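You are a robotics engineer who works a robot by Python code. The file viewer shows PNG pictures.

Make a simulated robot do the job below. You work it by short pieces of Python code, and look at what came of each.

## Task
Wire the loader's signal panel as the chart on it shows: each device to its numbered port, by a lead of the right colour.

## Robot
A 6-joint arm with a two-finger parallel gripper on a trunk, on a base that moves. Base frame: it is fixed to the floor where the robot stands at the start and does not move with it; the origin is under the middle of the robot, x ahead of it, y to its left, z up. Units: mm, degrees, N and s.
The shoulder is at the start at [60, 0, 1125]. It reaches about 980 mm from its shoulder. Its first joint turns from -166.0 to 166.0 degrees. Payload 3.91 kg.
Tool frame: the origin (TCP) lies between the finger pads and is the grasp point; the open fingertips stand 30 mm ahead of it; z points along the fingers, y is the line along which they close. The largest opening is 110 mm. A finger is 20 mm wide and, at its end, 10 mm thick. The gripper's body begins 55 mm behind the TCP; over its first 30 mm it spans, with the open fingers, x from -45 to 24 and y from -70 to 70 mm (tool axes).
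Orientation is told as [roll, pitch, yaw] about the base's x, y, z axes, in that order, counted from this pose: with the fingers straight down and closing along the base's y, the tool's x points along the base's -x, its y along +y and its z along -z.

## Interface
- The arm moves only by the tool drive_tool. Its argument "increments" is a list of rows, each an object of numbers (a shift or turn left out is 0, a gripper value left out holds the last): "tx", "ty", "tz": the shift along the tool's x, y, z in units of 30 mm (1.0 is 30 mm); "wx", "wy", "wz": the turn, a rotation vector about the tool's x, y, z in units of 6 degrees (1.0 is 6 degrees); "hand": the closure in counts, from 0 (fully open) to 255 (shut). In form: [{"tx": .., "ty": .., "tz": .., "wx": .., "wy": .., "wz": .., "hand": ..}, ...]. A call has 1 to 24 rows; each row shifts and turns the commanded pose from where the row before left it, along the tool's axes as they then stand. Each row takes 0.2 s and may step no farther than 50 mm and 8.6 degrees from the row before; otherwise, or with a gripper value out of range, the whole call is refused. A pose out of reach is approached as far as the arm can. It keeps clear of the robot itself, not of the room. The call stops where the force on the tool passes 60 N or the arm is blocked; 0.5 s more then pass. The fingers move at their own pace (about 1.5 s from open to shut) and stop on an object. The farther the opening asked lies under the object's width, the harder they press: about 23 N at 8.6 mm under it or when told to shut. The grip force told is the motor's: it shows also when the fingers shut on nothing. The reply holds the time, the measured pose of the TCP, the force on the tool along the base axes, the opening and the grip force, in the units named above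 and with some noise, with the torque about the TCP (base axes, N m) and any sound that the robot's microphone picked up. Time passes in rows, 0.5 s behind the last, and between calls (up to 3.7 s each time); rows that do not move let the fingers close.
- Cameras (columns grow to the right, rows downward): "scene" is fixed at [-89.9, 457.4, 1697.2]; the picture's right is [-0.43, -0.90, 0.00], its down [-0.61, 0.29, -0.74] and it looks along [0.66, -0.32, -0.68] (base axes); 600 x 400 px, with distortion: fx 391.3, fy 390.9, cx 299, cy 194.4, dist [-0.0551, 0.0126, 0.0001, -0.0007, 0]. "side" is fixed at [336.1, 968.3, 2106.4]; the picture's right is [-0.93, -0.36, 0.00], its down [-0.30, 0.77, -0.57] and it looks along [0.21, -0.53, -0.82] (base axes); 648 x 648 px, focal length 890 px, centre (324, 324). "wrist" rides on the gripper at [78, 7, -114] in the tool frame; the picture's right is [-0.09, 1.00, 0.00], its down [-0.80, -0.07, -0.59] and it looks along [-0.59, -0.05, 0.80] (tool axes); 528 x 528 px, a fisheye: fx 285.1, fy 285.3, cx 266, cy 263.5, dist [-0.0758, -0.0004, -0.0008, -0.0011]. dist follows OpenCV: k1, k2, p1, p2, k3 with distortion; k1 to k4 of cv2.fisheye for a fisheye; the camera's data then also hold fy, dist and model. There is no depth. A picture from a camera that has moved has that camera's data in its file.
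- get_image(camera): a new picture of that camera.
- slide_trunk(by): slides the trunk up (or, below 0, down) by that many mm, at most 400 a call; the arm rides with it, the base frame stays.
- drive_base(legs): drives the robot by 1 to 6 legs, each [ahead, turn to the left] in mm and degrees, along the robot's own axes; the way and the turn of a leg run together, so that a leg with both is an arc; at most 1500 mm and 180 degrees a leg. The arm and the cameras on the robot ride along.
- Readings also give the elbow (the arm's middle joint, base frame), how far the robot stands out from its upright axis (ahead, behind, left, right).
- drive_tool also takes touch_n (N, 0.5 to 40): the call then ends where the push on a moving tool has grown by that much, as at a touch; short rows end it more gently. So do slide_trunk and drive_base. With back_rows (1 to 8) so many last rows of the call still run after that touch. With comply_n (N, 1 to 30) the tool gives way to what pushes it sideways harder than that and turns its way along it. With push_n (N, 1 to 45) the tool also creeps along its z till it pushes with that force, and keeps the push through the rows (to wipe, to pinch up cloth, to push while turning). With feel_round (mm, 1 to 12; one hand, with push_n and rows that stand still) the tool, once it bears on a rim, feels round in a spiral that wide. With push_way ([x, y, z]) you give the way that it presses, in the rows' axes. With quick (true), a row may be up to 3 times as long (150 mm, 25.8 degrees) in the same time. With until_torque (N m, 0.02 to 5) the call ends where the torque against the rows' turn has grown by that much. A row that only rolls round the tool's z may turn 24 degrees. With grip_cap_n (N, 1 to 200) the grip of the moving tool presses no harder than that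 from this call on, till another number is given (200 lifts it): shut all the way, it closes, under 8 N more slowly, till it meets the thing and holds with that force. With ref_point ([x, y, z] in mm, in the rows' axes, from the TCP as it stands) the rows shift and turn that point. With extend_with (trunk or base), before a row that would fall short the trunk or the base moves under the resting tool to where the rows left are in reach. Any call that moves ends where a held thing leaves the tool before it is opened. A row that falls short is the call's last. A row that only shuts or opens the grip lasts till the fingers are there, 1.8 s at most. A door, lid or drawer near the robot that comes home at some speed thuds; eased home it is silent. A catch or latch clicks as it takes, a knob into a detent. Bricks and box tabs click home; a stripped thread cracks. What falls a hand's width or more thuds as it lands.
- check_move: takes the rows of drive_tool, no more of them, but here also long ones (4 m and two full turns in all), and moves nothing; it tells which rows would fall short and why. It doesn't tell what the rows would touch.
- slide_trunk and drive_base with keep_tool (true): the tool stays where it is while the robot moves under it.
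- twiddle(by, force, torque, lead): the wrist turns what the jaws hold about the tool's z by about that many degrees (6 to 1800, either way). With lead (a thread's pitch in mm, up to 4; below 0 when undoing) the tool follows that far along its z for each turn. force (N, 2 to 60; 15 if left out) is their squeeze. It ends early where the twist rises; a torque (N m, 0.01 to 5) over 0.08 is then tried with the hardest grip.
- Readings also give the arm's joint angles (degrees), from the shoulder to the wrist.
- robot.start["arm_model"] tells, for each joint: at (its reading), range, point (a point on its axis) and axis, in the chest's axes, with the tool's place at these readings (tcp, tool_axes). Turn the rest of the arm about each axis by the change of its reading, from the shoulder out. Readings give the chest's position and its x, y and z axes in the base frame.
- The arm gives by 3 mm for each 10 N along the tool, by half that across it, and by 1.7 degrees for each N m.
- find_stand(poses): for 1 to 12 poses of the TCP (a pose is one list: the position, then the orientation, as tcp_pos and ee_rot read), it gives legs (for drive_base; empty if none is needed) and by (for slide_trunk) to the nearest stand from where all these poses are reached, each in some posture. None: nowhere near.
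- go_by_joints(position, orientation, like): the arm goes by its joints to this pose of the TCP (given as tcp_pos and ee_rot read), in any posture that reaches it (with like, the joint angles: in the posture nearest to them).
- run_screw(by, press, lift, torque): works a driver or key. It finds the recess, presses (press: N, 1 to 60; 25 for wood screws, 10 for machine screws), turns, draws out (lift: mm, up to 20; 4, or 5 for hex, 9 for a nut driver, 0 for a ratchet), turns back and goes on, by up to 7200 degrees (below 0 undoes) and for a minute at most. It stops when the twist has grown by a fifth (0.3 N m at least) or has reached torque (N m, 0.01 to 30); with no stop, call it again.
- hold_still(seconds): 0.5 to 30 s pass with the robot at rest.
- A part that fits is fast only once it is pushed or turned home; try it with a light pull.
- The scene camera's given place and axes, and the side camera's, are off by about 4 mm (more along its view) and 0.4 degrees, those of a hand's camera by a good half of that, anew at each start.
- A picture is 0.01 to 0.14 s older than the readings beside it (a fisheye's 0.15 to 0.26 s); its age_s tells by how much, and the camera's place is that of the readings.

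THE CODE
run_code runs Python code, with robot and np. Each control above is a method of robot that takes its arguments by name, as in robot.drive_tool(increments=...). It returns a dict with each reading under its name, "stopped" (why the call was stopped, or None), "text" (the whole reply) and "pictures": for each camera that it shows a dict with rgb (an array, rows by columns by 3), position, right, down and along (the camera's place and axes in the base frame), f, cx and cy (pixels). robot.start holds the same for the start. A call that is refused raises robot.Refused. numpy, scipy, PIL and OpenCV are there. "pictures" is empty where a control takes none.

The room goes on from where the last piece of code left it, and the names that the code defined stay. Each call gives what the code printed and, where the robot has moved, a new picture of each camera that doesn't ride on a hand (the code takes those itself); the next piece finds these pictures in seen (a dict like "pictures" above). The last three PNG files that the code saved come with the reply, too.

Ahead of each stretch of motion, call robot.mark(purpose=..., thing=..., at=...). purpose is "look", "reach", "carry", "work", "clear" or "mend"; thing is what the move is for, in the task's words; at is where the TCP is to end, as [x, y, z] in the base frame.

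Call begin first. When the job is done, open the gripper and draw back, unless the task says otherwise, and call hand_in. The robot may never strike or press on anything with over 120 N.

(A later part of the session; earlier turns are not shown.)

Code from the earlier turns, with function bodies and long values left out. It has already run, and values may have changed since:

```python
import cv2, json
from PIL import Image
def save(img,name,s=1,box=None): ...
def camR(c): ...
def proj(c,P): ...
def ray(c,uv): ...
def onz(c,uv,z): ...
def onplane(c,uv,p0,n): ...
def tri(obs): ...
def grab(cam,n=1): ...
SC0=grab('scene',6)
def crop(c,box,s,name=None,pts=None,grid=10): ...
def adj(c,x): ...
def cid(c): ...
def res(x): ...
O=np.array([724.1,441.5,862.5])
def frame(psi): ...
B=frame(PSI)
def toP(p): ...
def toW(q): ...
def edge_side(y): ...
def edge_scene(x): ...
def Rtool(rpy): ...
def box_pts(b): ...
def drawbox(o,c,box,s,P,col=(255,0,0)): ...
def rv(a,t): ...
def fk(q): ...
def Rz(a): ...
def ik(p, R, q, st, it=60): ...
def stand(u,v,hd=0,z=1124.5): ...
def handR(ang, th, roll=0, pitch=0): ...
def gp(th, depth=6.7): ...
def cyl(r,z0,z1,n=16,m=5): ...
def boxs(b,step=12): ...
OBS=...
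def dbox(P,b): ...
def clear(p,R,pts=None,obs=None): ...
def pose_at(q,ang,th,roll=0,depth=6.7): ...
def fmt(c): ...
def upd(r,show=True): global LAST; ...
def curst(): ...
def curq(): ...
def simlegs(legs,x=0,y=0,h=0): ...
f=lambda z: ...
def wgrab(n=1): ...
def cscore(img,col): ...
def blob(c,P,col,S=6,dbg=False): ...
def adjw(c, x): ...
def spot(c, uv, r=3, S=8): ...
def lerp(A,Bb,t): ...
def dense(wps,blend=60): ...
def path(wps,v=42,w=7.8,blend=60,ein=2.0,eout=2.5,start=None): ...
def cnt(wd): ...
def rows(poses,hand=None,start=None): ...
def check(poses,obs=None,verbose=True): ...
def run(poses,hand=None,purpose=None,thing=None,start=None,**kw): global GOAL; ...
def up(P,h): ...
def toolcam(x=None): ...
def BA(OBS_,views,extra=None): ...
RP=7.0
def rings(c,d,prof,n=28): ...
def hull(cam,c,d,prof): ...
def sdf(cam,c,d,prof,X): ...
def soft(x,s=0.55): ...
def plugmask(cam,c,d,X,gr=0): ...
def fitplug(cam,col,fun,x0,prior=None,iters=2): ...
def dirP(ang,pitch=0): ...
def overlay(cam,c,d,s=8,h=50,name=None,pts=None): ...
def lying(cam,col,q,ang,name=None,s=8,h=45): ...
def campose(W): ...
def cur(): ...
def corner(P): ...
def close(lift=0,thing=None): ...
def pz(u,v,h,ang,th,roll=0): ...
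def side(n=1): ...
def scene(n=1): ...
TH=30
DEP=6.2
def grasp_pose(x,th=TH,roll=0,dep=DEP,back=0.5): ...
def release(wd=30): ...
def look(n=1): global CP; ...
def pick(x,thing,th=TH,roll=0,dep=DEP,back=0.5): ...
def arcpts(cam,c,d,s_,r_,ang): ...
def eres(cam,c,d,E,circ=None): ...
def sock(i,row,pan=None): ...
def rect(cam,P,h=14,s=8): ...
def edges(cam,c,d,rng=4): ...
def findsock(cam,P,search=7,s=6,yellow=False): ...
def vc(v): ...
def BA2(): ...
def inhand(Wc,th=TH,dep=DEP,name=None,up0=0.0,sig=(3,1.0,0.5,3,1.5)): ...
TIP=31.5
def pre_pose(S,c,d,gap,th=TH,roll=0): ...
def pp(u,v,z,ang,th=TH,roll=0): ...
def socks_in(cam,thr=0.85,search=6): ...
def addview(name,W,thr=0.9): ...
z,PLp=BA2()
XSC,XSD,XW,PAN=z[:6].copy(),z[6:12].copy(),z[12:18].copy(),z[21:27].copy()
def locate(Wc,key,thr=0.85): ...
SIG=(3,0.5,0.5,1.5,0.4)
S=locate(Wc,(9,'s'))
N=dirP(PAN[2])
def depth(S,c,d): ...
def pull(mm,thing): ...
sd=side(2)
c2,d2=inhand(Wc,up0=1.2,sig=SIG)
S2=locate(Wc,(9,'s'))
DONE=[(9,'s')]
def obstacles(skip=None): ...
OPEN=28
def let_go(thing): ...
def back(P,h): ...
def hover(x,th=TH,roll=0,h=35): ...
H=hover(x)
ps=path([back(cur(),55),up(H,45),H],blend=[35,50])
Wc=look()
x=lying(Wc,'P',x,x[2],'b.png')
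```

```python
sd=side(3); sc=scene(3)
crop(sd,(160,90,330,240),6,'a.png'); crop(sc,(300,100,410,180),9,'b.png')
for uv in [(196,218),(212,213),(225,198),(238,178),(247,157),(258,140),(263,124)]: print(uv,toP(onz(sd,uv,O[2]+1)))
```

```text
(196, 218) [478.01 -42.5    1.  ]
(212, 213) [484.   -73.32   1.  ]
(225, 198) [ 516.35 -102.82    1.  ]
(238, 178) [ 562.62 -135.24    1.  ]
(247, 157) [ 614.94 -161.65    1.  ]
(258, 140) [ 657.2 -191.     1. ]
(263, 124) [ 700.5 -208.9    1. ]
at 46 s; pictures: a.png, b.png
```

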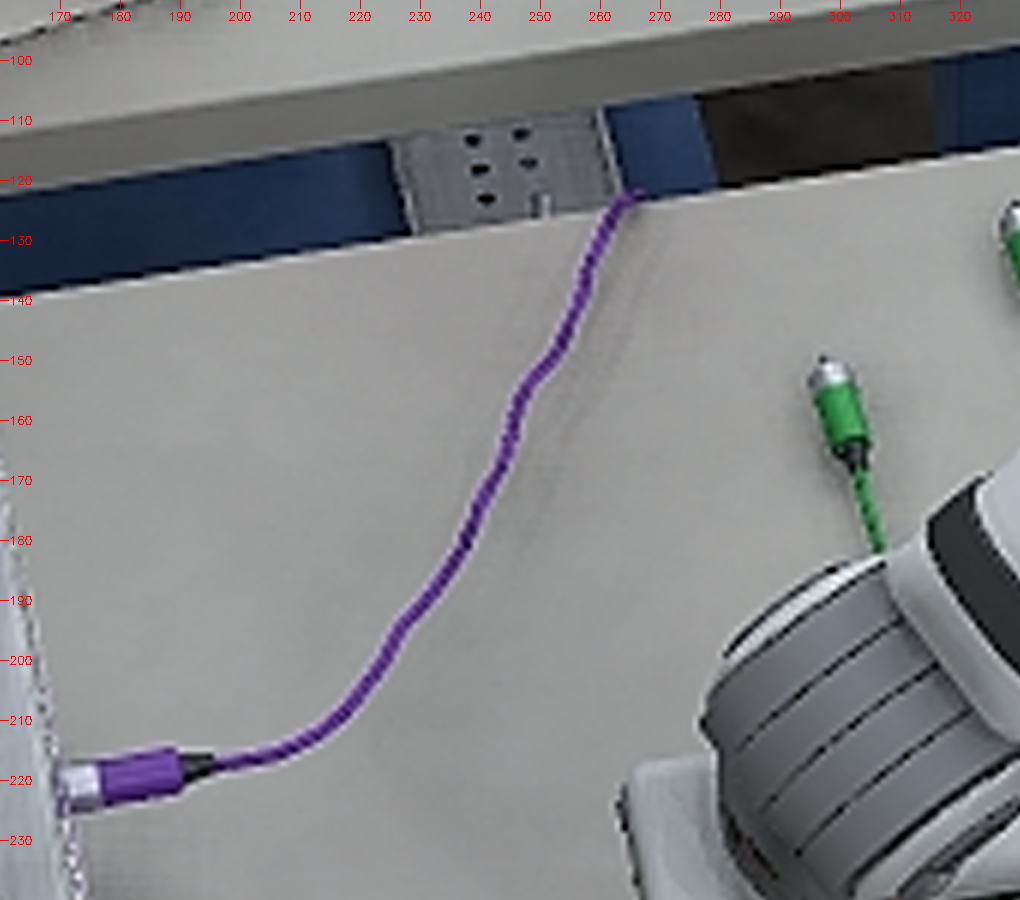

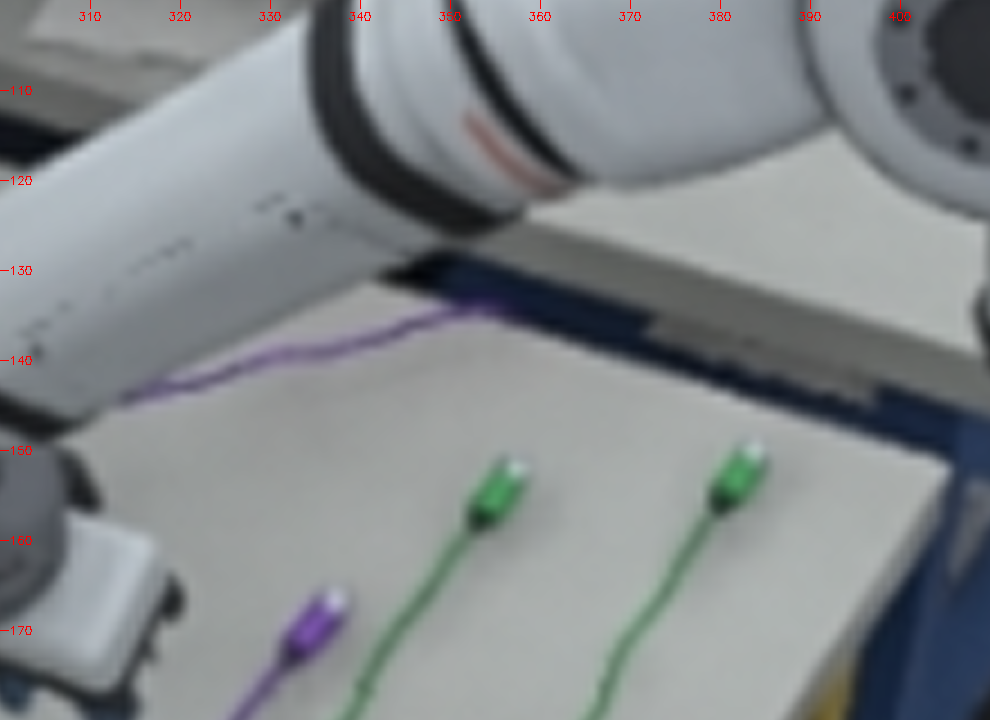

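```python
UP0=1.2
Wc=pick(x,'second purple lead')
def up_est(): return UP0+(-2.3-corner(cur()))*0.6
U0=up_est(); c,d=inhand(Wc,up0=U0,sig=SIG)
def approach(key,wps,thing,blend,v=38,gap=18,th=TH,roll=0,dry=False,w=7.8):
    PRE=pre_pose(sock(*key),c,d,gap,th,roll)
    ps=path(list(wps)+[PRE],v=v,w=w,blend=blend,eout=3); em,worst=check(ps,obstacles())
    if dry: return ps
    assert em<1 and min(worst.values())>4
    return run(ps,purpose='carry',thing=thing)
def aim(key,name='a.png',th=TH,dep=DEP):
    global Wc,S,c,d
    Wc=look(2); c,d=inhand(Wc,th,dep,up0=U0,sig=SIG); S=locate(Wc,key); p,R=cur()
    print('tip-socket',depth(S,c,d),'dir',(R@d)@B)
    a=overlay(Wc,p+R@c,R@d,8,50,None,proj(Wc,[S])); b=crop(Wc,(0,0,528,528),800/528,None,grid=0)
    Image.fromarray(np.hstack([a,b[:800]]) if b.shape[0]>=800 else a).save(name)
r=approach((8,'s'),[pp(355,-190,55,-80),pp(366,-110,74,-8)],'second purple lead to port 8',[35,50])
aim((8,'s'))
```

```text
stop: None | P [ 337.57 -199.56   28.  ] rot [0.1, -30.3, -55.9] F(uvz) [-0.55 -0.83  3.6 ] w 12.9 22.5 q [-6.9, 24.2, 0.0, 112.1, -39.0, 53.0, 120.4]
    ["joints allow a turn about the tool's z of: [50.0, -290.0]"]
err [-0.47 -0.98 -0.86] corner -2.827230241388861
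in hand along,side,up,pitch,yaw [0.86 0.12 1.49 0.08 0.04] rms 0.37 n [11, 11, 11] tip px [272.05 249.8 ]
n 15 ikerr 0.0 qmin [ -7.  15.  99. -41.  23. -19.] qmax [  7.  25. 114.  11.  53. 117.] dq 17.7 {'plugs9': 15}
stop: None | P [363.35 -55.66  95.8 ] rot [0.3, -30.3, 33.5] F(uvz) [-0.14 -0.03 -0.5 ] w 12.9 22.9 q [7.6, 24.5, 0.0, 98.9, 11.8, 27.2, -19.1]
    ["joints allow a turn about the tool's z of: [190.0, -150.0]"]
    err(uvz) [-0.61  0.98  0.06] [ 0.38  0.26 -0.1 ]
in hand along,side,up,pitch,yaw [-0.05  0.24  1.36 -0.61 -0.42] rms 0.4 n [11, 11, 11] tip px [271.72 248.47]
sockets [('s3', 0.94), ('s4', 0.98), ('s5', 0.98), ('s6', 0.99), ('s7', 0.99), ('s8', 0.91), ('d4', 0.98)] shift [0.19 1.08 0.26] res 0.15
tip-socket [ -0.76 -19.08  -0.38] dir [ 0.01  1.   -0.01]
at 51 s; pictures: scene, side, a.png
```

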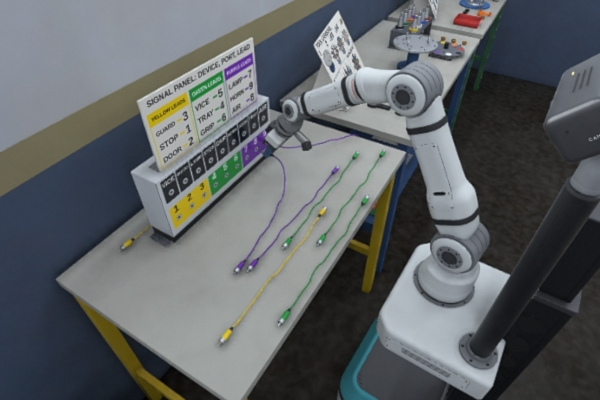

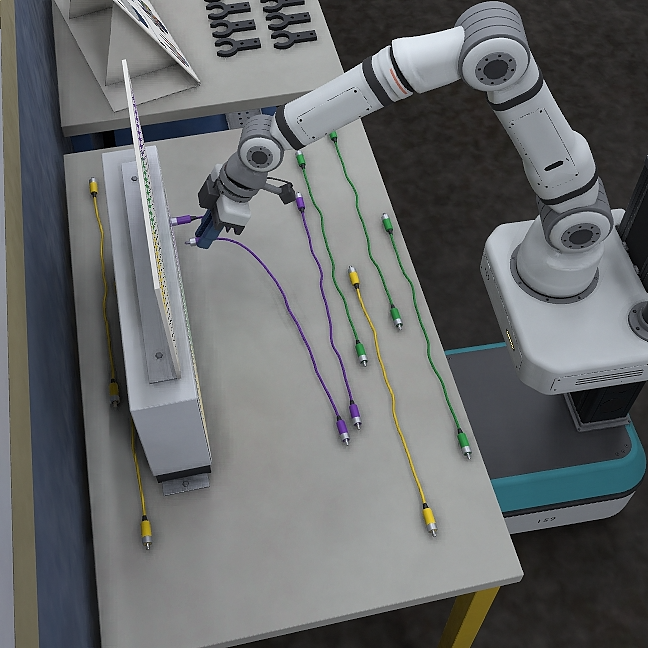

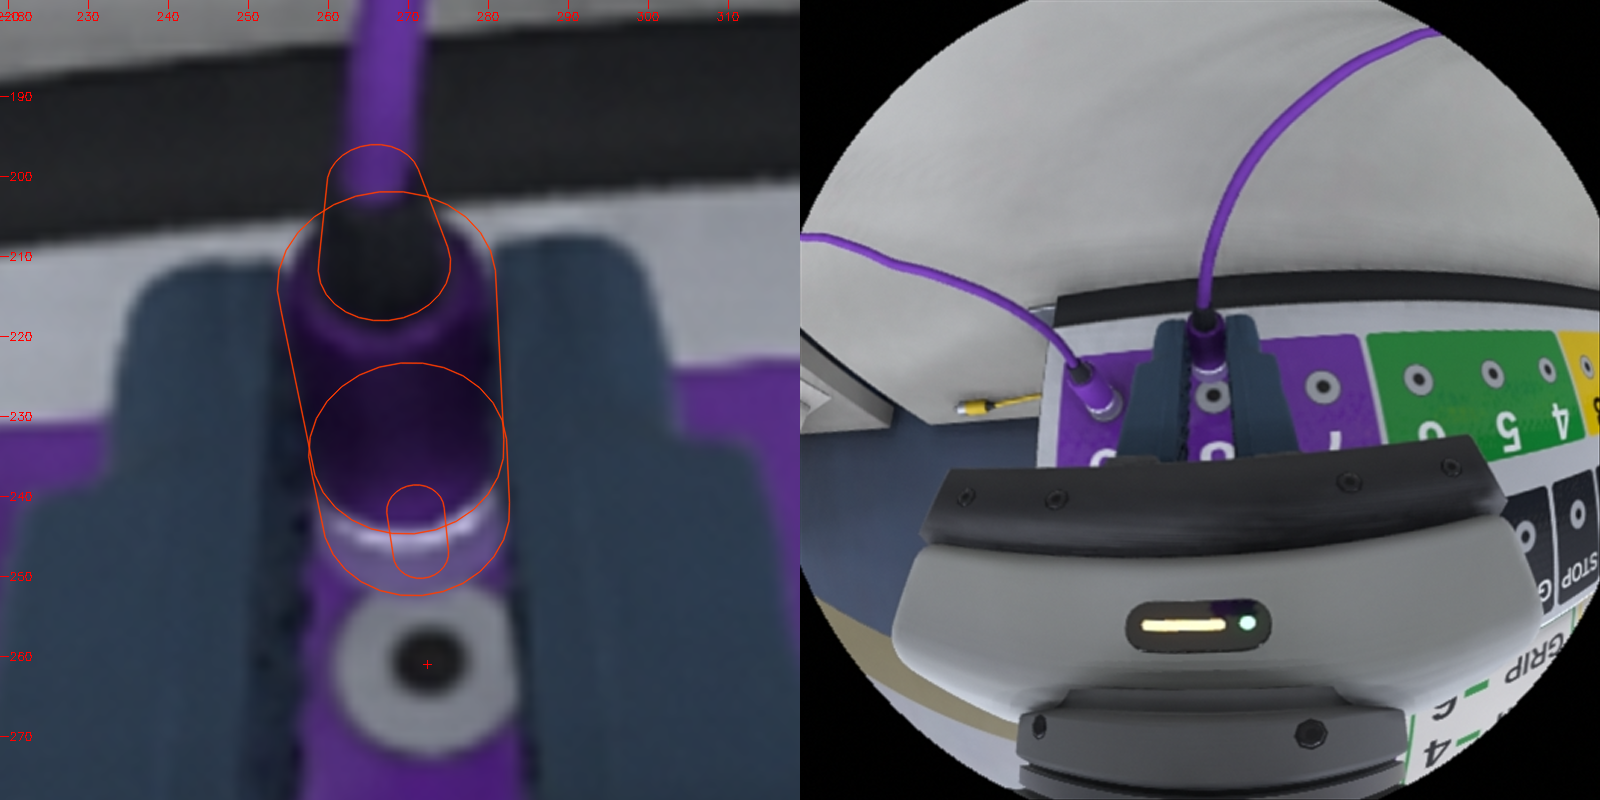

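```python
ZT=-2.0
def insert(key,thing,force=18,dz=0.1,du=0.0,end=17):
    global Wc
    p,R=cur(); base=S+B@np.array([du,0,dz])-R@(c+TIP*d); g=depth(S,c,d)[1]
    ds=[x_ for x_ in (-13,-8.5,-4.5,-2) if x_>g+2]+list(np.arange(0,end+.1,1.9))
    r=run([(base+N*x_,R) for x_ in ds],purpose='work',thing=thing,touch_n=force)
    return r
def seated(key,th=TH,dep=DEP,name=None):
    global Wc
    Wc=look(1); c2,d2=inhand(Wc,th,dep,up0=U0,sig=SIG)
    try: S2=locate(Wc,key)
    except Exception as e: S2=S
    dp=depth(S2,c2,d2); print('seat',dp); p,R=cur()
    if name: overlay(Wc,p+R@c2,R@d2,8,45,name)
    return dp
def plug_in(key,thing,th=TH,dep=DEP,**kw):
    r=insert(key,thing,**kw); dp=seated(key,th,dep)
    ok='snap' in r['text']
    if ok:
        f=(np.array(r['ft_force'])@B)[1]; mm=float(np.clip((3.0-f)/2.4,1.5,9))
        r=pull(mm,thing); dp=seated(key,th,dep,'b.png'); DONE.append(key)
    else: print('NO SNAP'); seated(key,th,dep,'b.png')
    return ok
plug_in((8,'s'),'second purple lead into port 8')
sd=side(2); crop(sd,(150,190,450,480),3.5,'a.png',grid=20);
```

```text
stop: stopped in row 14: the force on the tool changed by as much as was asked; the commanded pose now lies on the row's line, as far along as the tool got | P [363.34 -29.84  96.6 ] rot [0.0, -29.8, 33.4] F(uvz) [ 2.14 -4.19  1.6 ] w 12.6 22.7 q [6.9, 27.9, 0.0, 93.1, 9.2, 29.8, -16.1]
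    ["joints allow a turn about the tool's z of: [190.0, -150.0]", 'heard: snap', "stopped in row 14: the force on the tool changed by as much as was asked; the commanded pose now lies on the row's line, as far along as the tool got"]
    err(uvz) [ -0.59 -10.13   0.17] [-0.52 -0.26 -0.22]
in hand along,side,up,pitch,yaw [-0.08  0.1   1.38  0.3  -0.11] rms 0.48 n [11, 11, 11] tip px [271.82 249.18]
sockets [('s4', 0.97), ('s5', 0.98), ('s6', 0.99), ('s7', 0.99), ('d5', 0.98)] shift [-0.47  0.17  0.  ] res 0.24
TARGET SOCKET NOT SEEN
seat [-0.21  7.6   0.73]
stop: None | P [363.37 -29.98  96.4 ] rot [0.0, -30.2, 33.5] F(uvz) [2.61 0.67 1.5 ] w 12.6 22.8 q [7.0, 27.7, 0.0, 93.5, 9.5, 29.3, -16.4]
    ["joints allow a turn about the tool's z of: [190.0, -150.0]"]
in hand along,side,up,pitch,yaw [-0.01  0.16  1.34  0.15 -0.16] rms 0.56 n [11, 11, 11] tip px [271.86 249.05]
sockets [('s4', 0.97), ('s5', 0.98), ('s6', 0.99), ('s7', 0.99), ('d5', 0.98)] shift [0.13 0.61 0.66] res 0.25
TARGET SOCKET NOT SEEN
seat [-0.37  8.17  0.35]
at 55 s; pictures: scene, side, b.png, a.png
```

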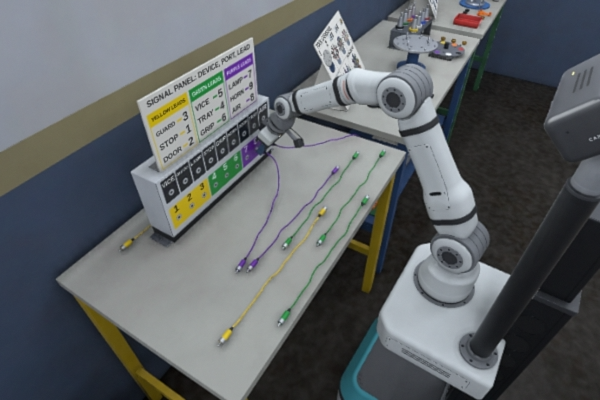

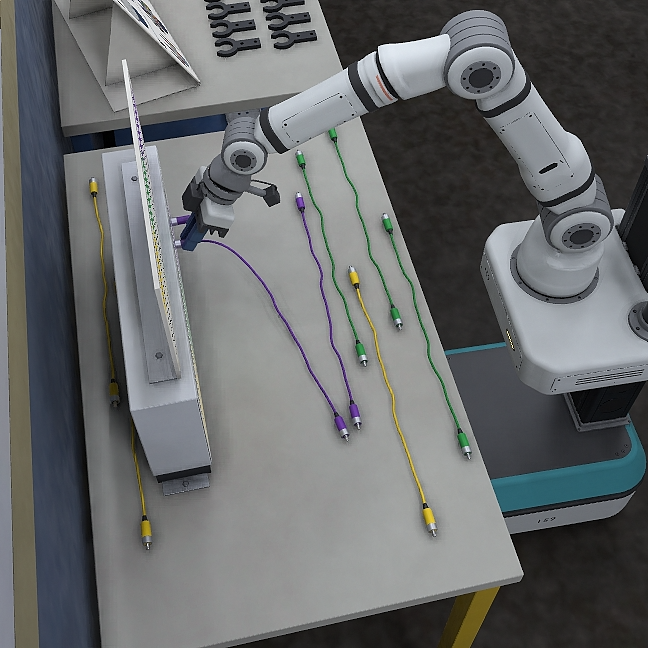

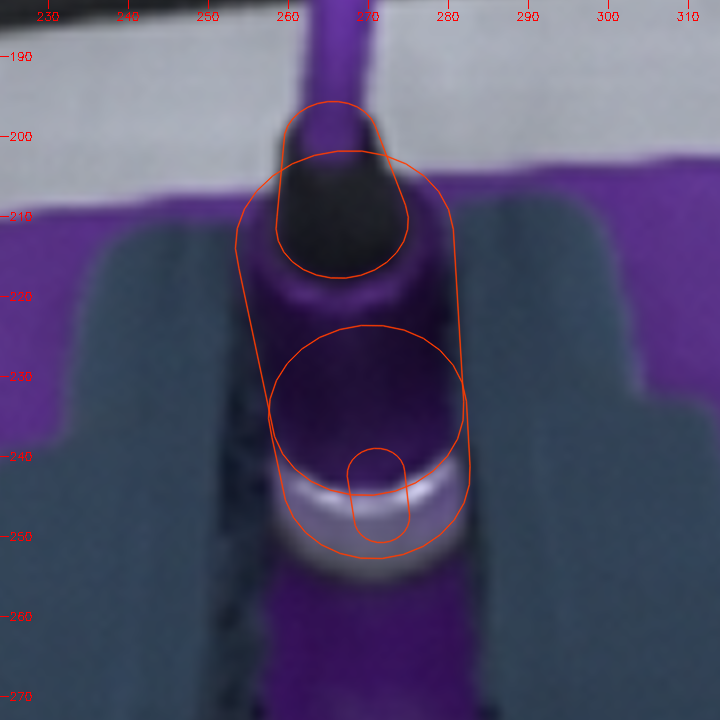

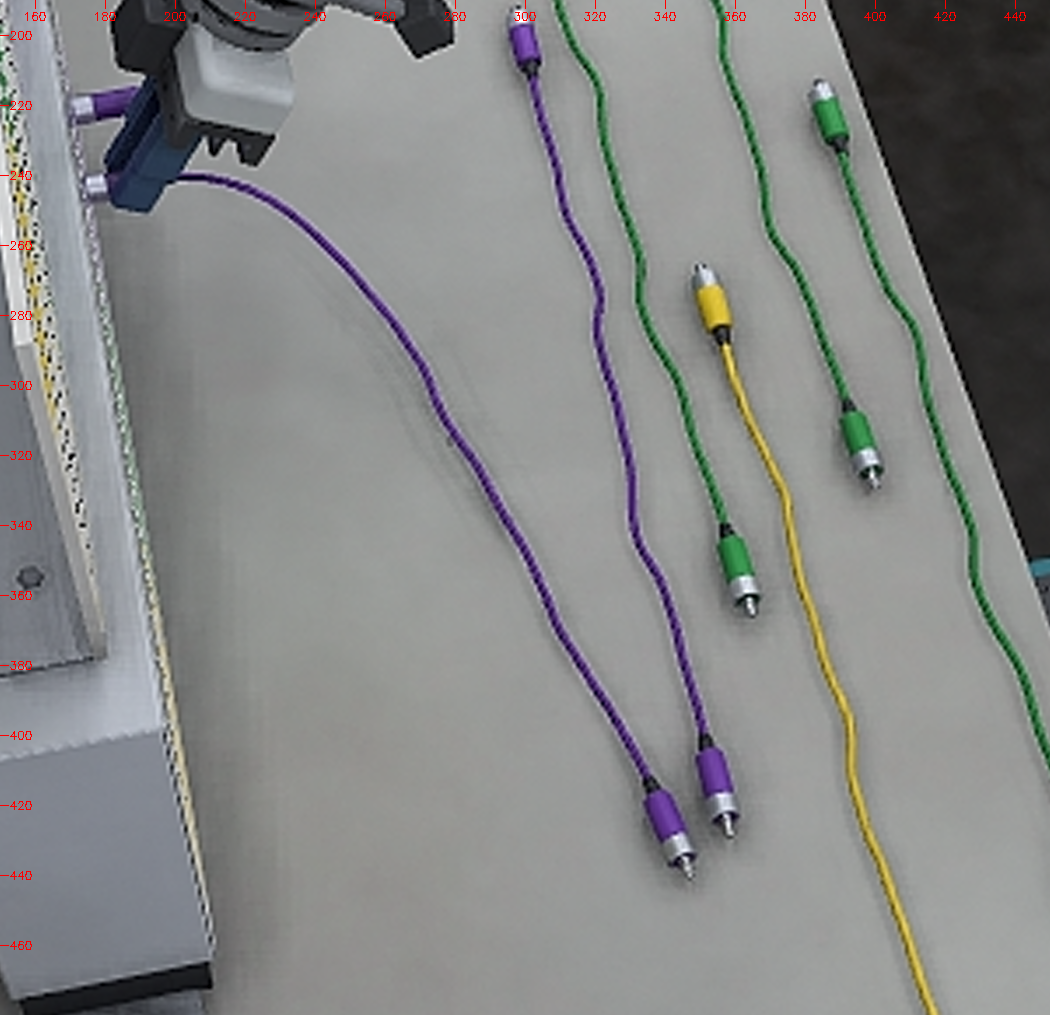

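```python
zp=O[2]+ZT+RP
xa=lying(sd,'P',toP(onz(sd,(339.5,423),zp)),110); xb=lying(sd,'P',toP(onz(sd,(354,410.5),zp)),90)
def topview(cams,box=(-300,710,-420,200),s=1.5,name=None,z=None,extra=None):
    cam=cams; u=np.arange(box[0],box[1],1/s); v=np.arange(box[3],box[2],-1/s); uu,vv=np.meshgrid(u,v)
    X=toW(np.c_[uu.ravel(),vv.ravel(),np.full(uu.size,ZT+4 if z is None else z)]); uv=proj(cam,X).reshape(len(v),len(u),2).astype(np.float32)
    o=cv2.remap(cam['rgb'],uv[...,0],uv[...,1],cv2.INTER_CUBIC)
    g=50 if box[1]-box[0]>300 else 10
    for a in range(int(box[0]//g+1)*g,int(box[1]),g):
        Xp=int((a-box[0])*s); cv2.line(o,(Xp,0),(Xp,8),(255,0,0),1); cv2.putText(o,str(a),(Xp-12,20),0,0.38,(255,0,0),1)
    for a in range(int(box[2]//g+1)*g,int(box[3]),g):
        Y=int((box[3]-a)*s); cv2.line(o,(0,Y),(8,Y),(255,0,0),1); cv2.putText(o,str(a),(9,Y+4),0,0.38,(255,0,0),1)
    for pl in extra or []:
        q=np.asarray(pl); cv2.polylines(o,[np.int32(np.c_[(q[:,0]-box[0])*s,(box[3]-q[:,1])*s]*16)],True,(255,0,0),1,cv2.LINE_AA,4)
    if name: Image.fromarray(o).save(name)
    return o
def feet(G,wd):
    out=[]
    for sg in (-1,1):
        P=np.array([[-10,sg*wd/2,30],[-10,sg*(wd/2+10),30],[10,sg*(wd/2+10),18],[10,sg*wd/2,18]]); out.append(toP(G[0]+P@G[1].T))
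    return out
topview(sd,(-70,70,-270,-160),7,'a.png',z=5,extra=feet(grasp_pose(xa),20));
```

```text
plug [  -2.88 -205.73   98.48] rms 0.118 grow -0.17
plug [  13.6  -232.26   89.34] rms 0.121 grow -0.19
at 55 s; pictures: a.png
```

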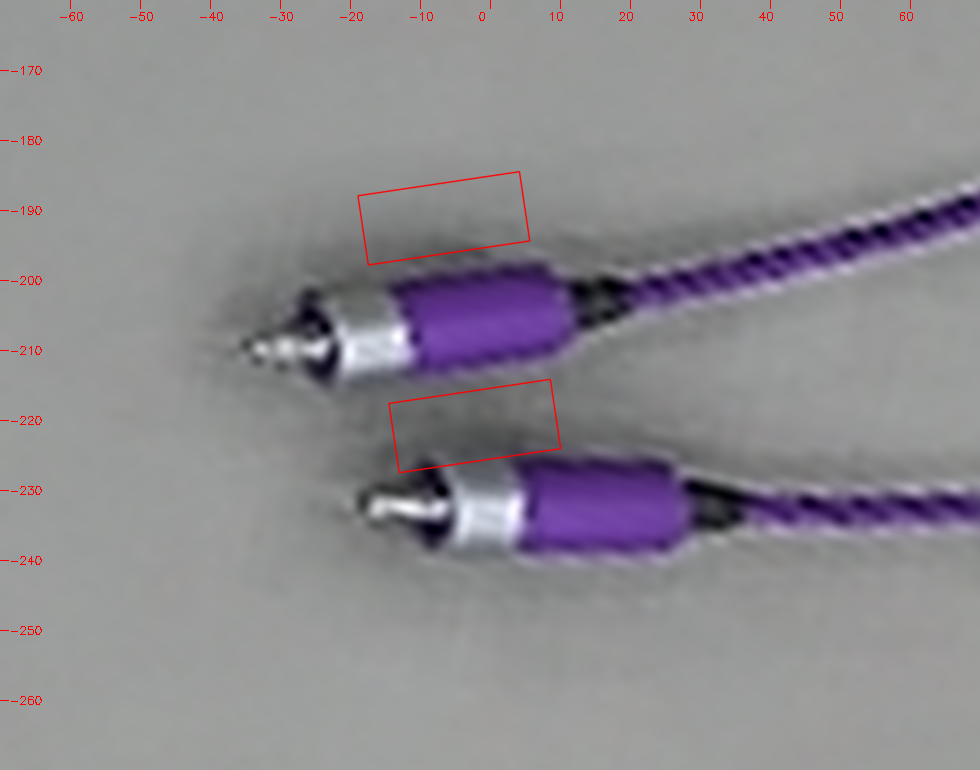

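```python
x=xa+np.array([1.5,0.5,0]); H=hover(x)
let_go('second purple lead in port 8')
ps=path([back(cur(),60),up(H,50),H],blend=[35,60]); em,wo=check(ps,obstacles((8,'s')))
r=run(ps,hand={4:cnt(20)},purpose='reach',thing='second purple lead, other plug')
Wc=look(); x=lying(Wc,'P',x,x[2],'b.png'); xb=lying(Wc,'P',xb,xb[2])
topview(Wc,(-70,70,-270,-160),7,'a.png',z=5,extra=feet(grasp_pose(x),20));
```

```text
stop: None | P [363.65 -30.28  96.  ] rot [0.0, -30.2, 33.9] F(uvz) [-0.44  0.05  0.  ] w 28.1 0.1 q [7.0, 27.7, 0.0, 93.6, 10.0, 29.3, -17.3]
    ['mean force: [0.78, -0.22, 0.75]', "joints allow a turn about the tool's z of: [190.0, -150.0]"]
n 17 ikerr 0.0 qmin [ -21.   16.   94.   10.   30. -104.] qmax [  7.  26. 106.  38.  56. -17.] dq 9.4 {'panel': 30, 'plugs9': 25}
stop: None | P [   6.98 -204.45   64.9 ] rot [0.2, -29.9, 131.9] F(uvz) [-1.08  0.72  0.2 ] w 19.8 0.0 q [-21.0, 25.4, 0.0, 103.0, 38.1, 52.8, -103.9]
    ["joints allow a turn about the tool's z of: [270.0, -60.0]"]
    err(uvz) [-1.94 -0.76  0.12] [-0.16 -0.12 -0.09]
plug [  -1.66 -204.6    97.95] rms 0.111 grow -0.64
plug [  15.16 -231.3    89.11] rms 0.079 grow -0.59
at 60 s; pictures: scene, side, b.png, a.png
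```

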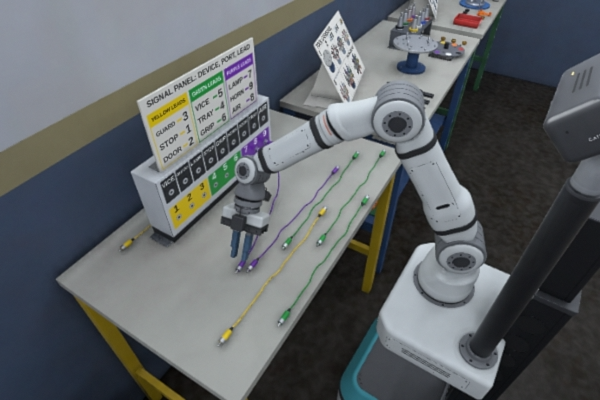

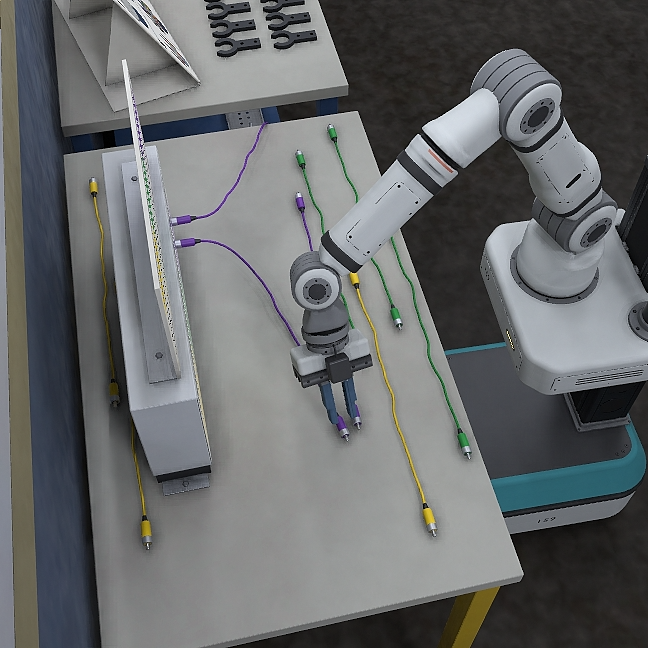

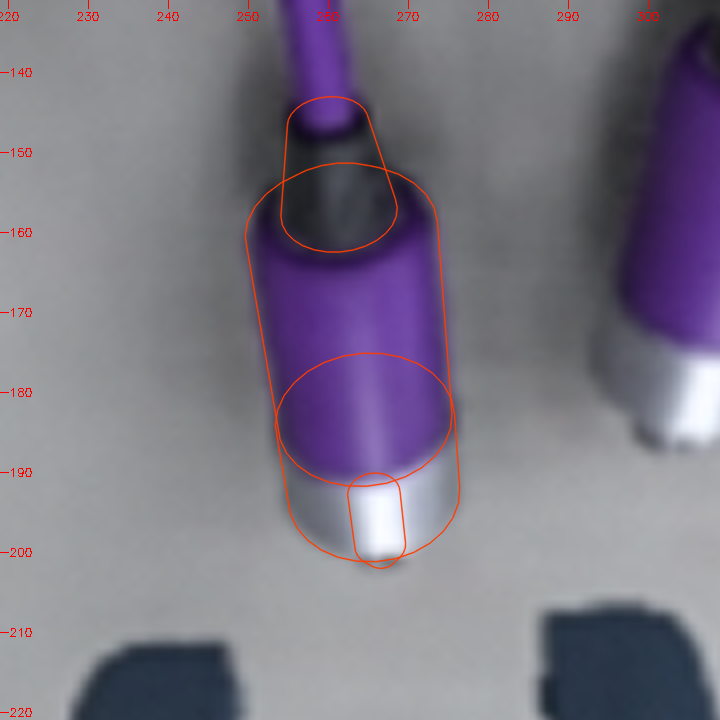

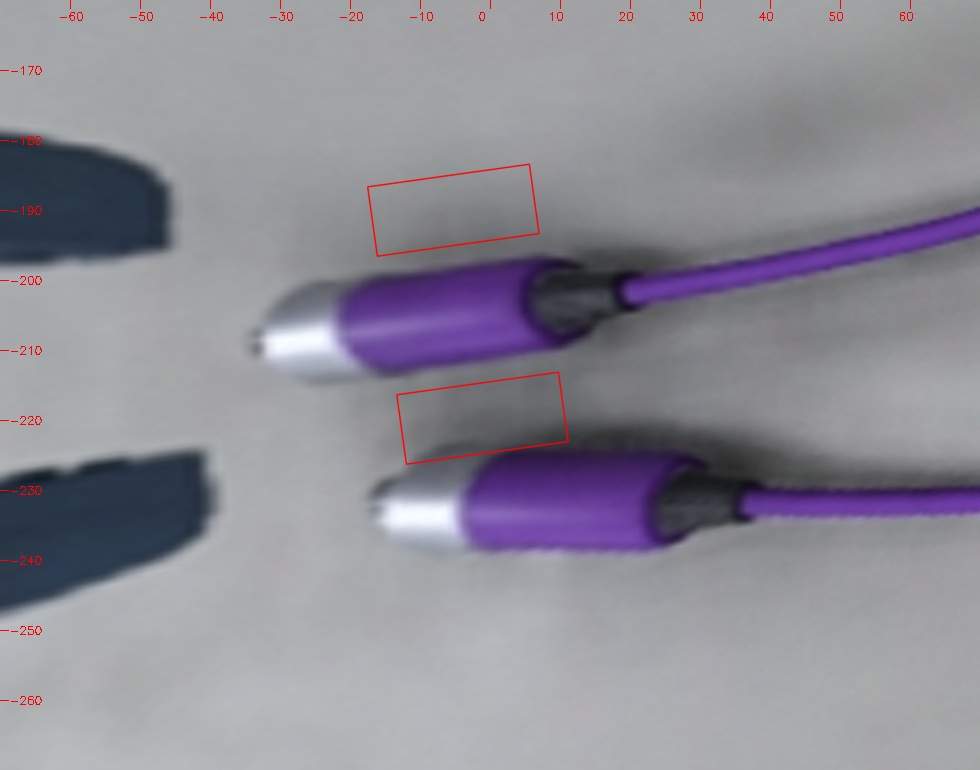

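```python
def face(cam,box,v,s,name=None):
    u=np.arange(box[0],box[1],1/s); z=np.arange(box[3],box[2],-1/s); uu,zz=np.meshgrid(u,z)
    uv=proj(cam,toW(np.c_[uu.ravel(),np.full(uu.size,v),zz.ravel()])).reshape(len(z),len(u),2).astype(np.float32)
    o=cv2.remap(cam['rgb'],uv[...,0],uv[...,1],cv2.INTER_LANCZOS4)
    if name: Image.fromarray(o).save(name)
    return o
scA=adj(SC0,XSC); o=np.vstack([face(scA,(-45,455,225,430),19,2.6),face(scA,(-45,455,30,225),3,2.6)]).astype(np.float32)
o=np.clip(o+1.2*(o-cv2.GaussianBlur(o,(0,0),5)),0,255).astype(np.uint8); Image.fromarray(o).save('c.png')
def pick(x,thing,th=TH,roll=0,dep=DEP,back=0.5,bias=(0,0.9,0.2)):
    G=grasp_pose(x,th,roll,dep,back); ps=path([(G[0]+B@np.array(bias),G[1])],v=16,eout=2)
    robot.mark(purpose='reach',thing=thing,at=[round(float(v),1) for v in G[0]])
    r=upd(robot.drive_tool(increments=rows(ps)+[dict(hand=255)]))
    Wc=look(2); print('err',(cur()[0]-G[0])@B,'corner',corner(cur()))
    return Wc
Wc=pick(x,'second purple lead, other plug'); U0=up_est(); c,d=inhand(Wc,up0=U0,sig=SIG,name='b.png')
```

```text
stop: None | P [   8.58 -200.24   29.7 ] rot [0.0, -30.1, 131.6] F(uvz) [0.33 0.86 0.3 ] w 12.7 23.2 q [-20.5, 28.2, 0.0, 104.7, 40.7, 49.2, -107.8]
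    ["joints allow a turn about the tool's z of: [280.0, -60.0]"]
err [ 0.23  2.59 -0.28] corner -1.4721222049361131
in hand along,side,up,pitch,yaw [-0.84 -0.05  0.69 -0.11 -0.13] rms 0.25 n [11, 11, 11] tip px [271.42 247.39]
at 62 s; pictures: scene, side, c.png, b.png
```

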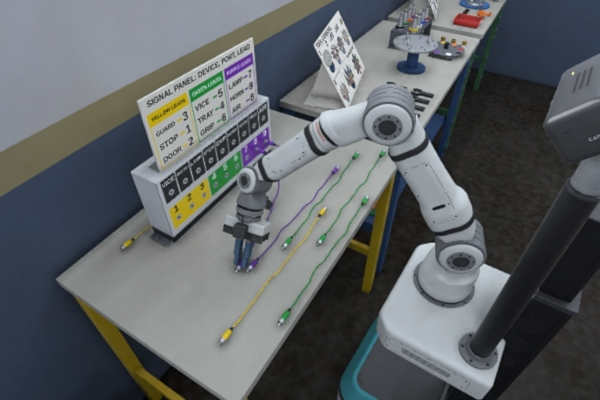

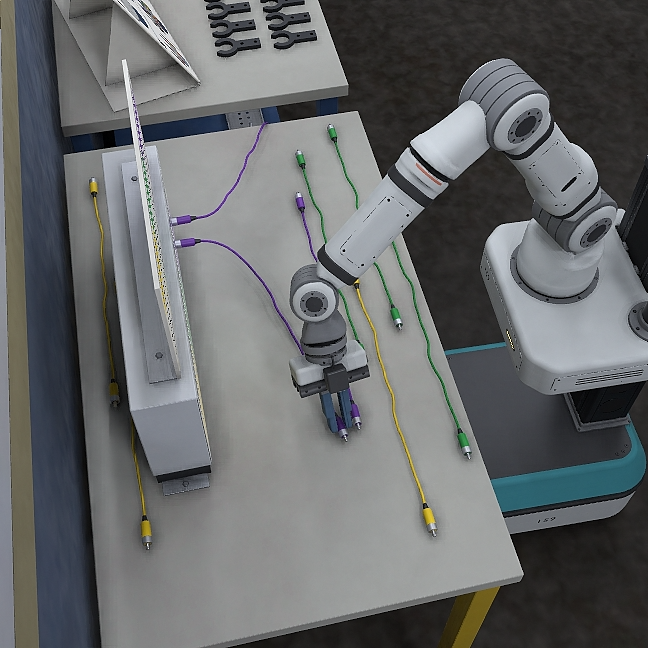

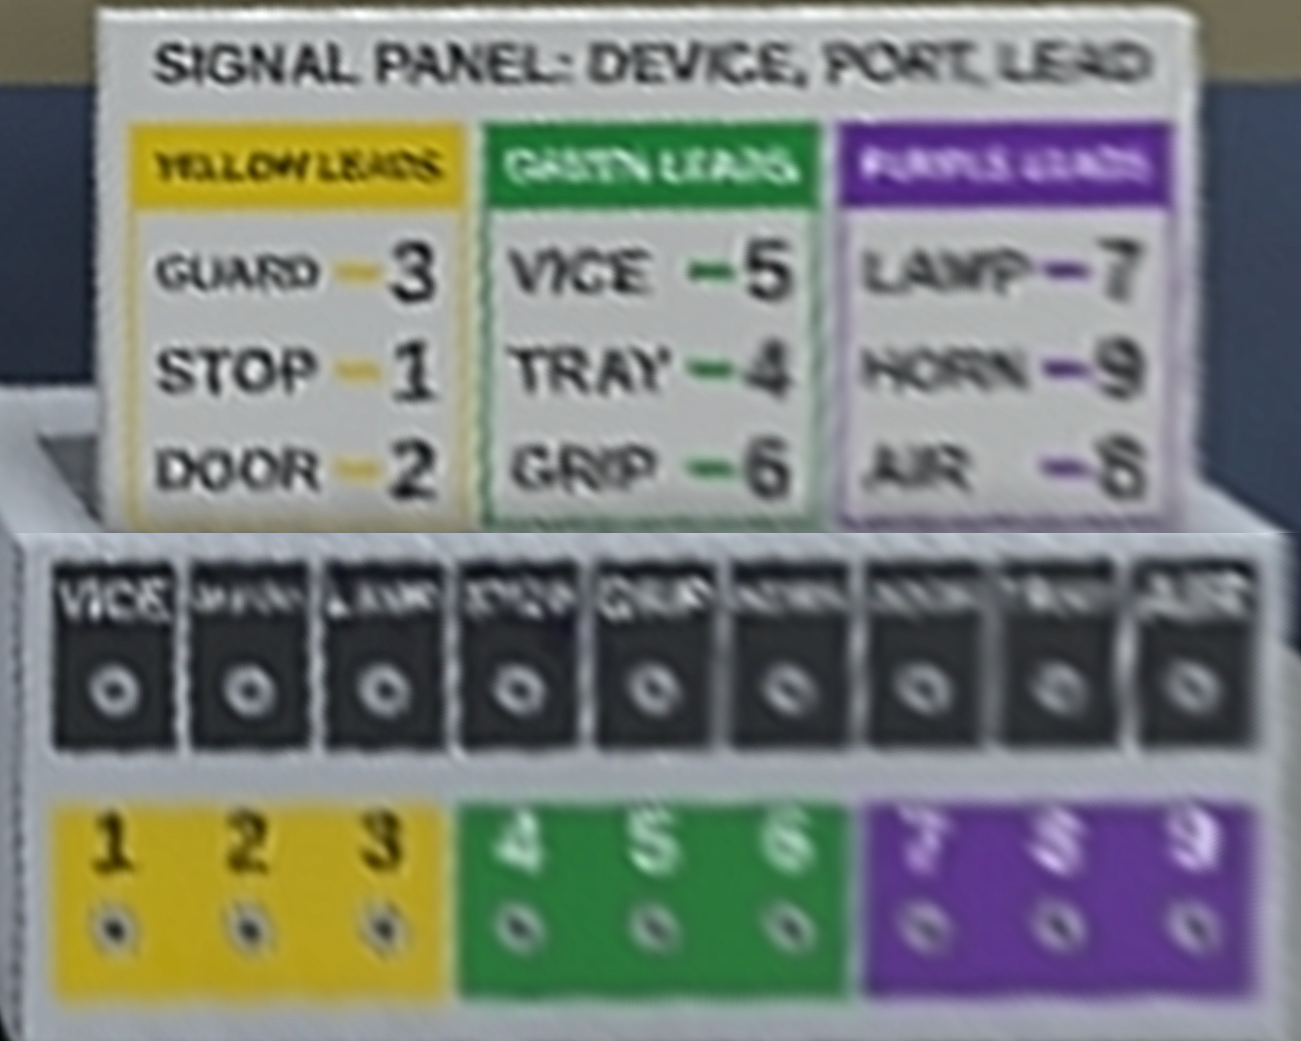

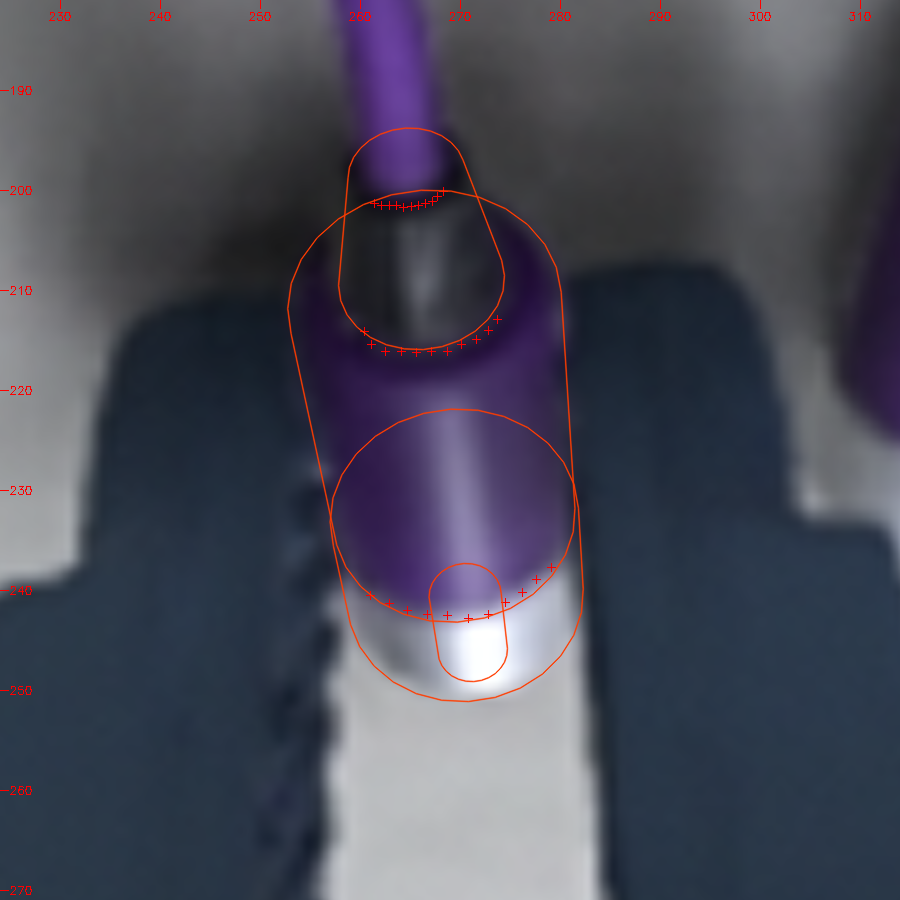

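```python
pick.__defaults__=(TH,0,DEP,0.5,(0,0,0))
r=approach((9,'d'),[pp(8,-198,70,96),pp(200,-175,185,50),pp(412,-125,172,3)],'second purple lead to AIR',[45,100,55])
aim((9,'d'))
```

```text
n 18 ikerr 0.0 qmin [ -20.    6.   88.   12.   40. -106.] qmax [ 14.  27. 108.  40.  54. -23.] dq 7.4 {}
stop: None | P [417.46 -54.29 189.6 ] rot [0.3, -30.0, 33.7] F(uvz) [-0.78 -0.44 -0.1 ] w 12.9 22.7 q [13.2, 21.6, 0.0, 88.0, 12.3, 41.9, -23.1]
    ["joints allow a turn about the tool's z of: [190.0, -150.0]"]
    err(uvz) [1.52 0.57 0.97] [-0.11  0.26 -0.07]
in hand along,side,up,pitch,yaw [-1.38  0.06  0.37 -1.22  0.01] rms 0.52 n [11, 11, 11] tip px [271.58 245.68]
sockets [('s3', 0.87), ('s4', 0.96), ('s5', 0.97), ('s6', 0.98), ('s7', 0.98), ('d5', 0.97), ('d6', 0.98), ('d7', 0.98), ('d8', 0.99)] shift [-0.73 -0.    0.56] res 0.09
TARGET SOCKET NOT SEEN
tip-socket [  1.85 -17.86  -0.91] dir [-0.01  1.   -0.02]
at 66 s; pictures: scene, side, a.png
```

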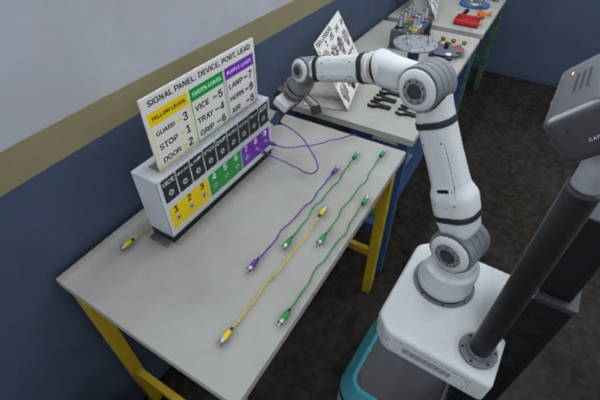

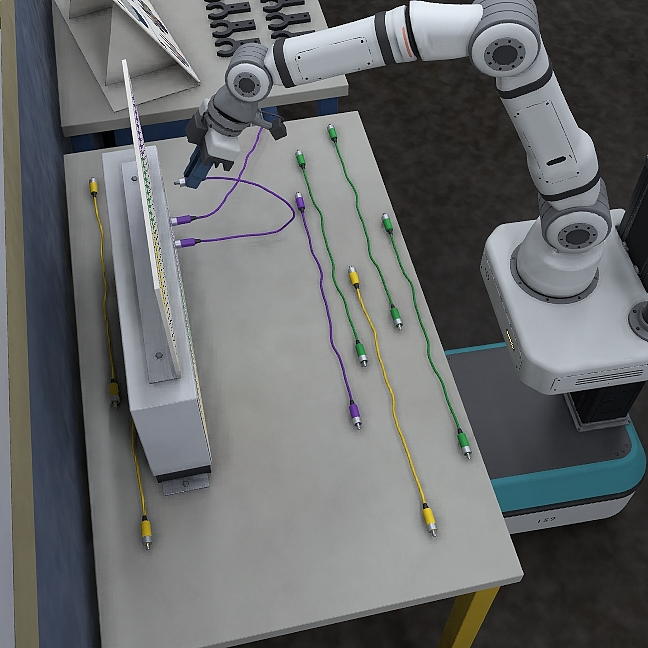

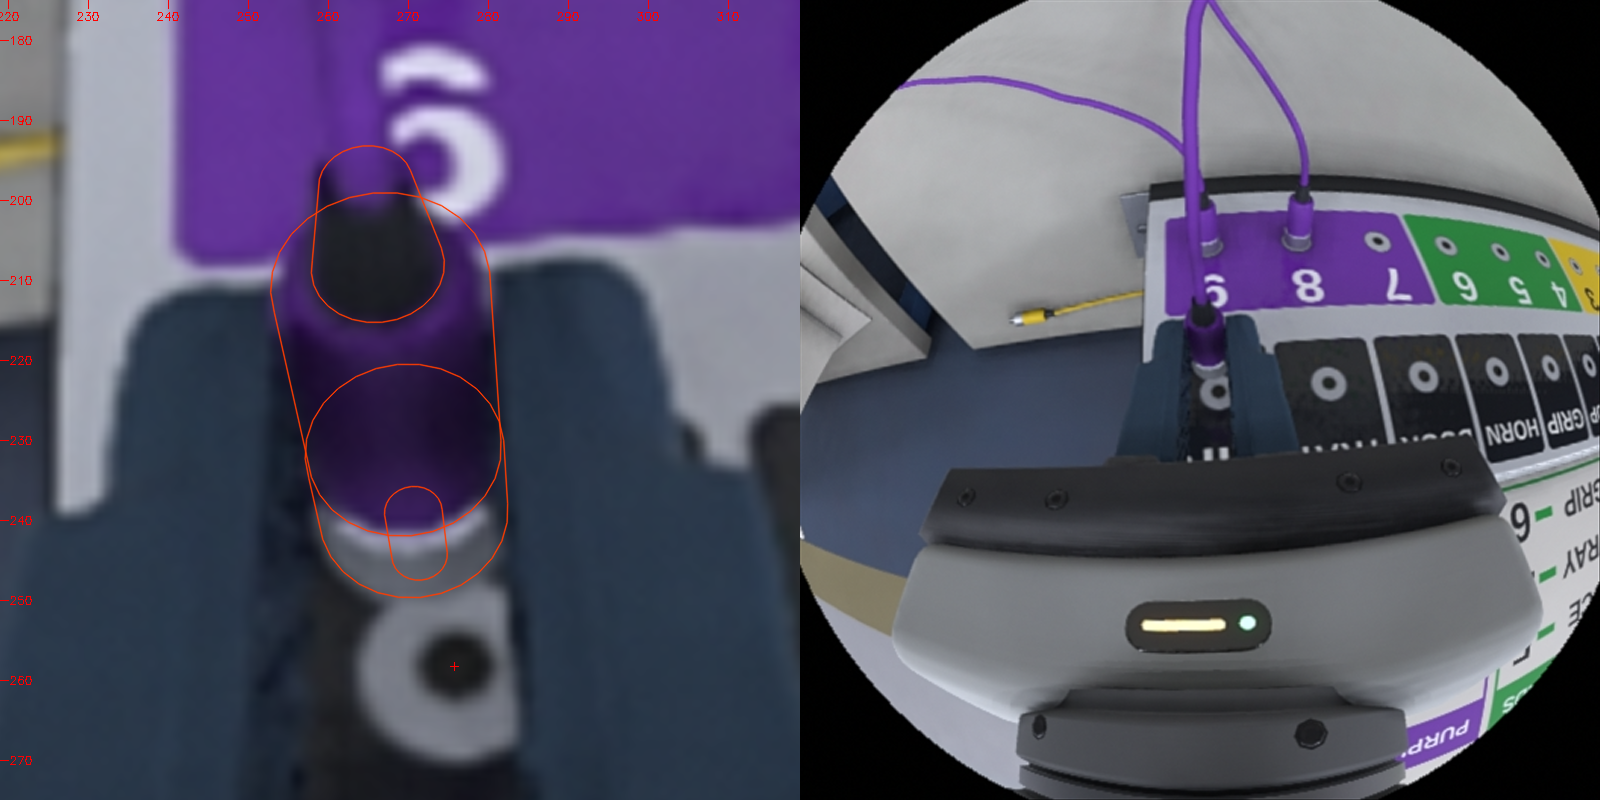

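```python
def plug_in(key,thing,th=TH,dep=DEP,**kw):
    r=insert(key,thing,**kw); dp=seated(key,th,dep)
    ok='snap' in r['text']
    if ok:
        f=(np.array(r['ft_force'])@B)[1]; mm=float(np.clip(1.0+(3.0-f)/2.3,2,9))
        r=pull(mm,thing); dp=seated(key,th,dep,'b.png'); DONE.append(key)
    else: print('NO SNAP'); seated(key,th,dep,'b.png')
    return ok
plug_in((9,'d'),'second purple lead into AIR',dz=0.3,end=19)
sd=side(2); topview(sd,name='a.png');
```

```text
stop: stopped in row 15: the force on the tool changed by as much as was asked; the commanded pose now lies on the row's line, as far along as the tool got | P [415.95 -28.19 189.8 ] rot [0.2, -29.7, 33.8] F(uvz) [ 0.42 -3.88  2.2 ] w 12.9 22.7 q [12.2, 25.5, 0.0, 81.9, 10.8, 44.4, -20.9]
    ["joints allow a turn about the tool's z of: [190.0, -150.0]", 'heard: snap', "stopped in row 15: the force on the tool changed by as much as was asked; the commanded pose now lies on the row's line, as far along as the tool got"]
    err(uvz) [  0.55 -10.9   -0.65] [-0.37 -0.13  0.  ]
in hand along,side,up,pitch,yaw [-1.77  0.02  0.51  0.27 -0.06] rms 0.39 n [11, 11, 11] tip px [271.49 246.76]
sockets [('s4', 0.95), ('s5', 0.97), ('s6', 0.97), ('s7', 0.98), ('d5', 0.97), ('d6', 0.98), ('d7', 0.99), ('d8', 0.99)] shift [-0.69 -0.66  0.5 ] res 0.13
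TARGET SOCKET NOT SEEN
seat [-0.14  7.75  0.51]
stop: None | P [415.26 -28.33 189.  ] rot [0.0, -30.6, 33.9] F(uvz) [1.66 2.5  3.4 ] w 12.9 22.6 q [12.2, 24.9, 0.0, 83.1, 11.0, 42.8, -21.2]
    ["joints allow a turn about the tool's z of: [190.0, -150.0]"]
in hand along,side,up,pitch,yaw [-1.78  0.05  0.51  0.31 -0.08] rms 0.36 n [11, 11, 11] tip px [271.52 246.79]
sockets [('s4', 0.95), ('s5', 0.97), ('s6', 0.97), ('s7', 0.98), ('d5', 0.97), ('d6', 0.98), ('d7', 0.99), ('d8', 0.99)] shift [-0.14  0.7   0.28] res 0.24
TARGET SOCKET NOT SEEN
seat [-0.02  7.05  0.87]
at 70 s; pictures: scene, side, b.png, a.png
```

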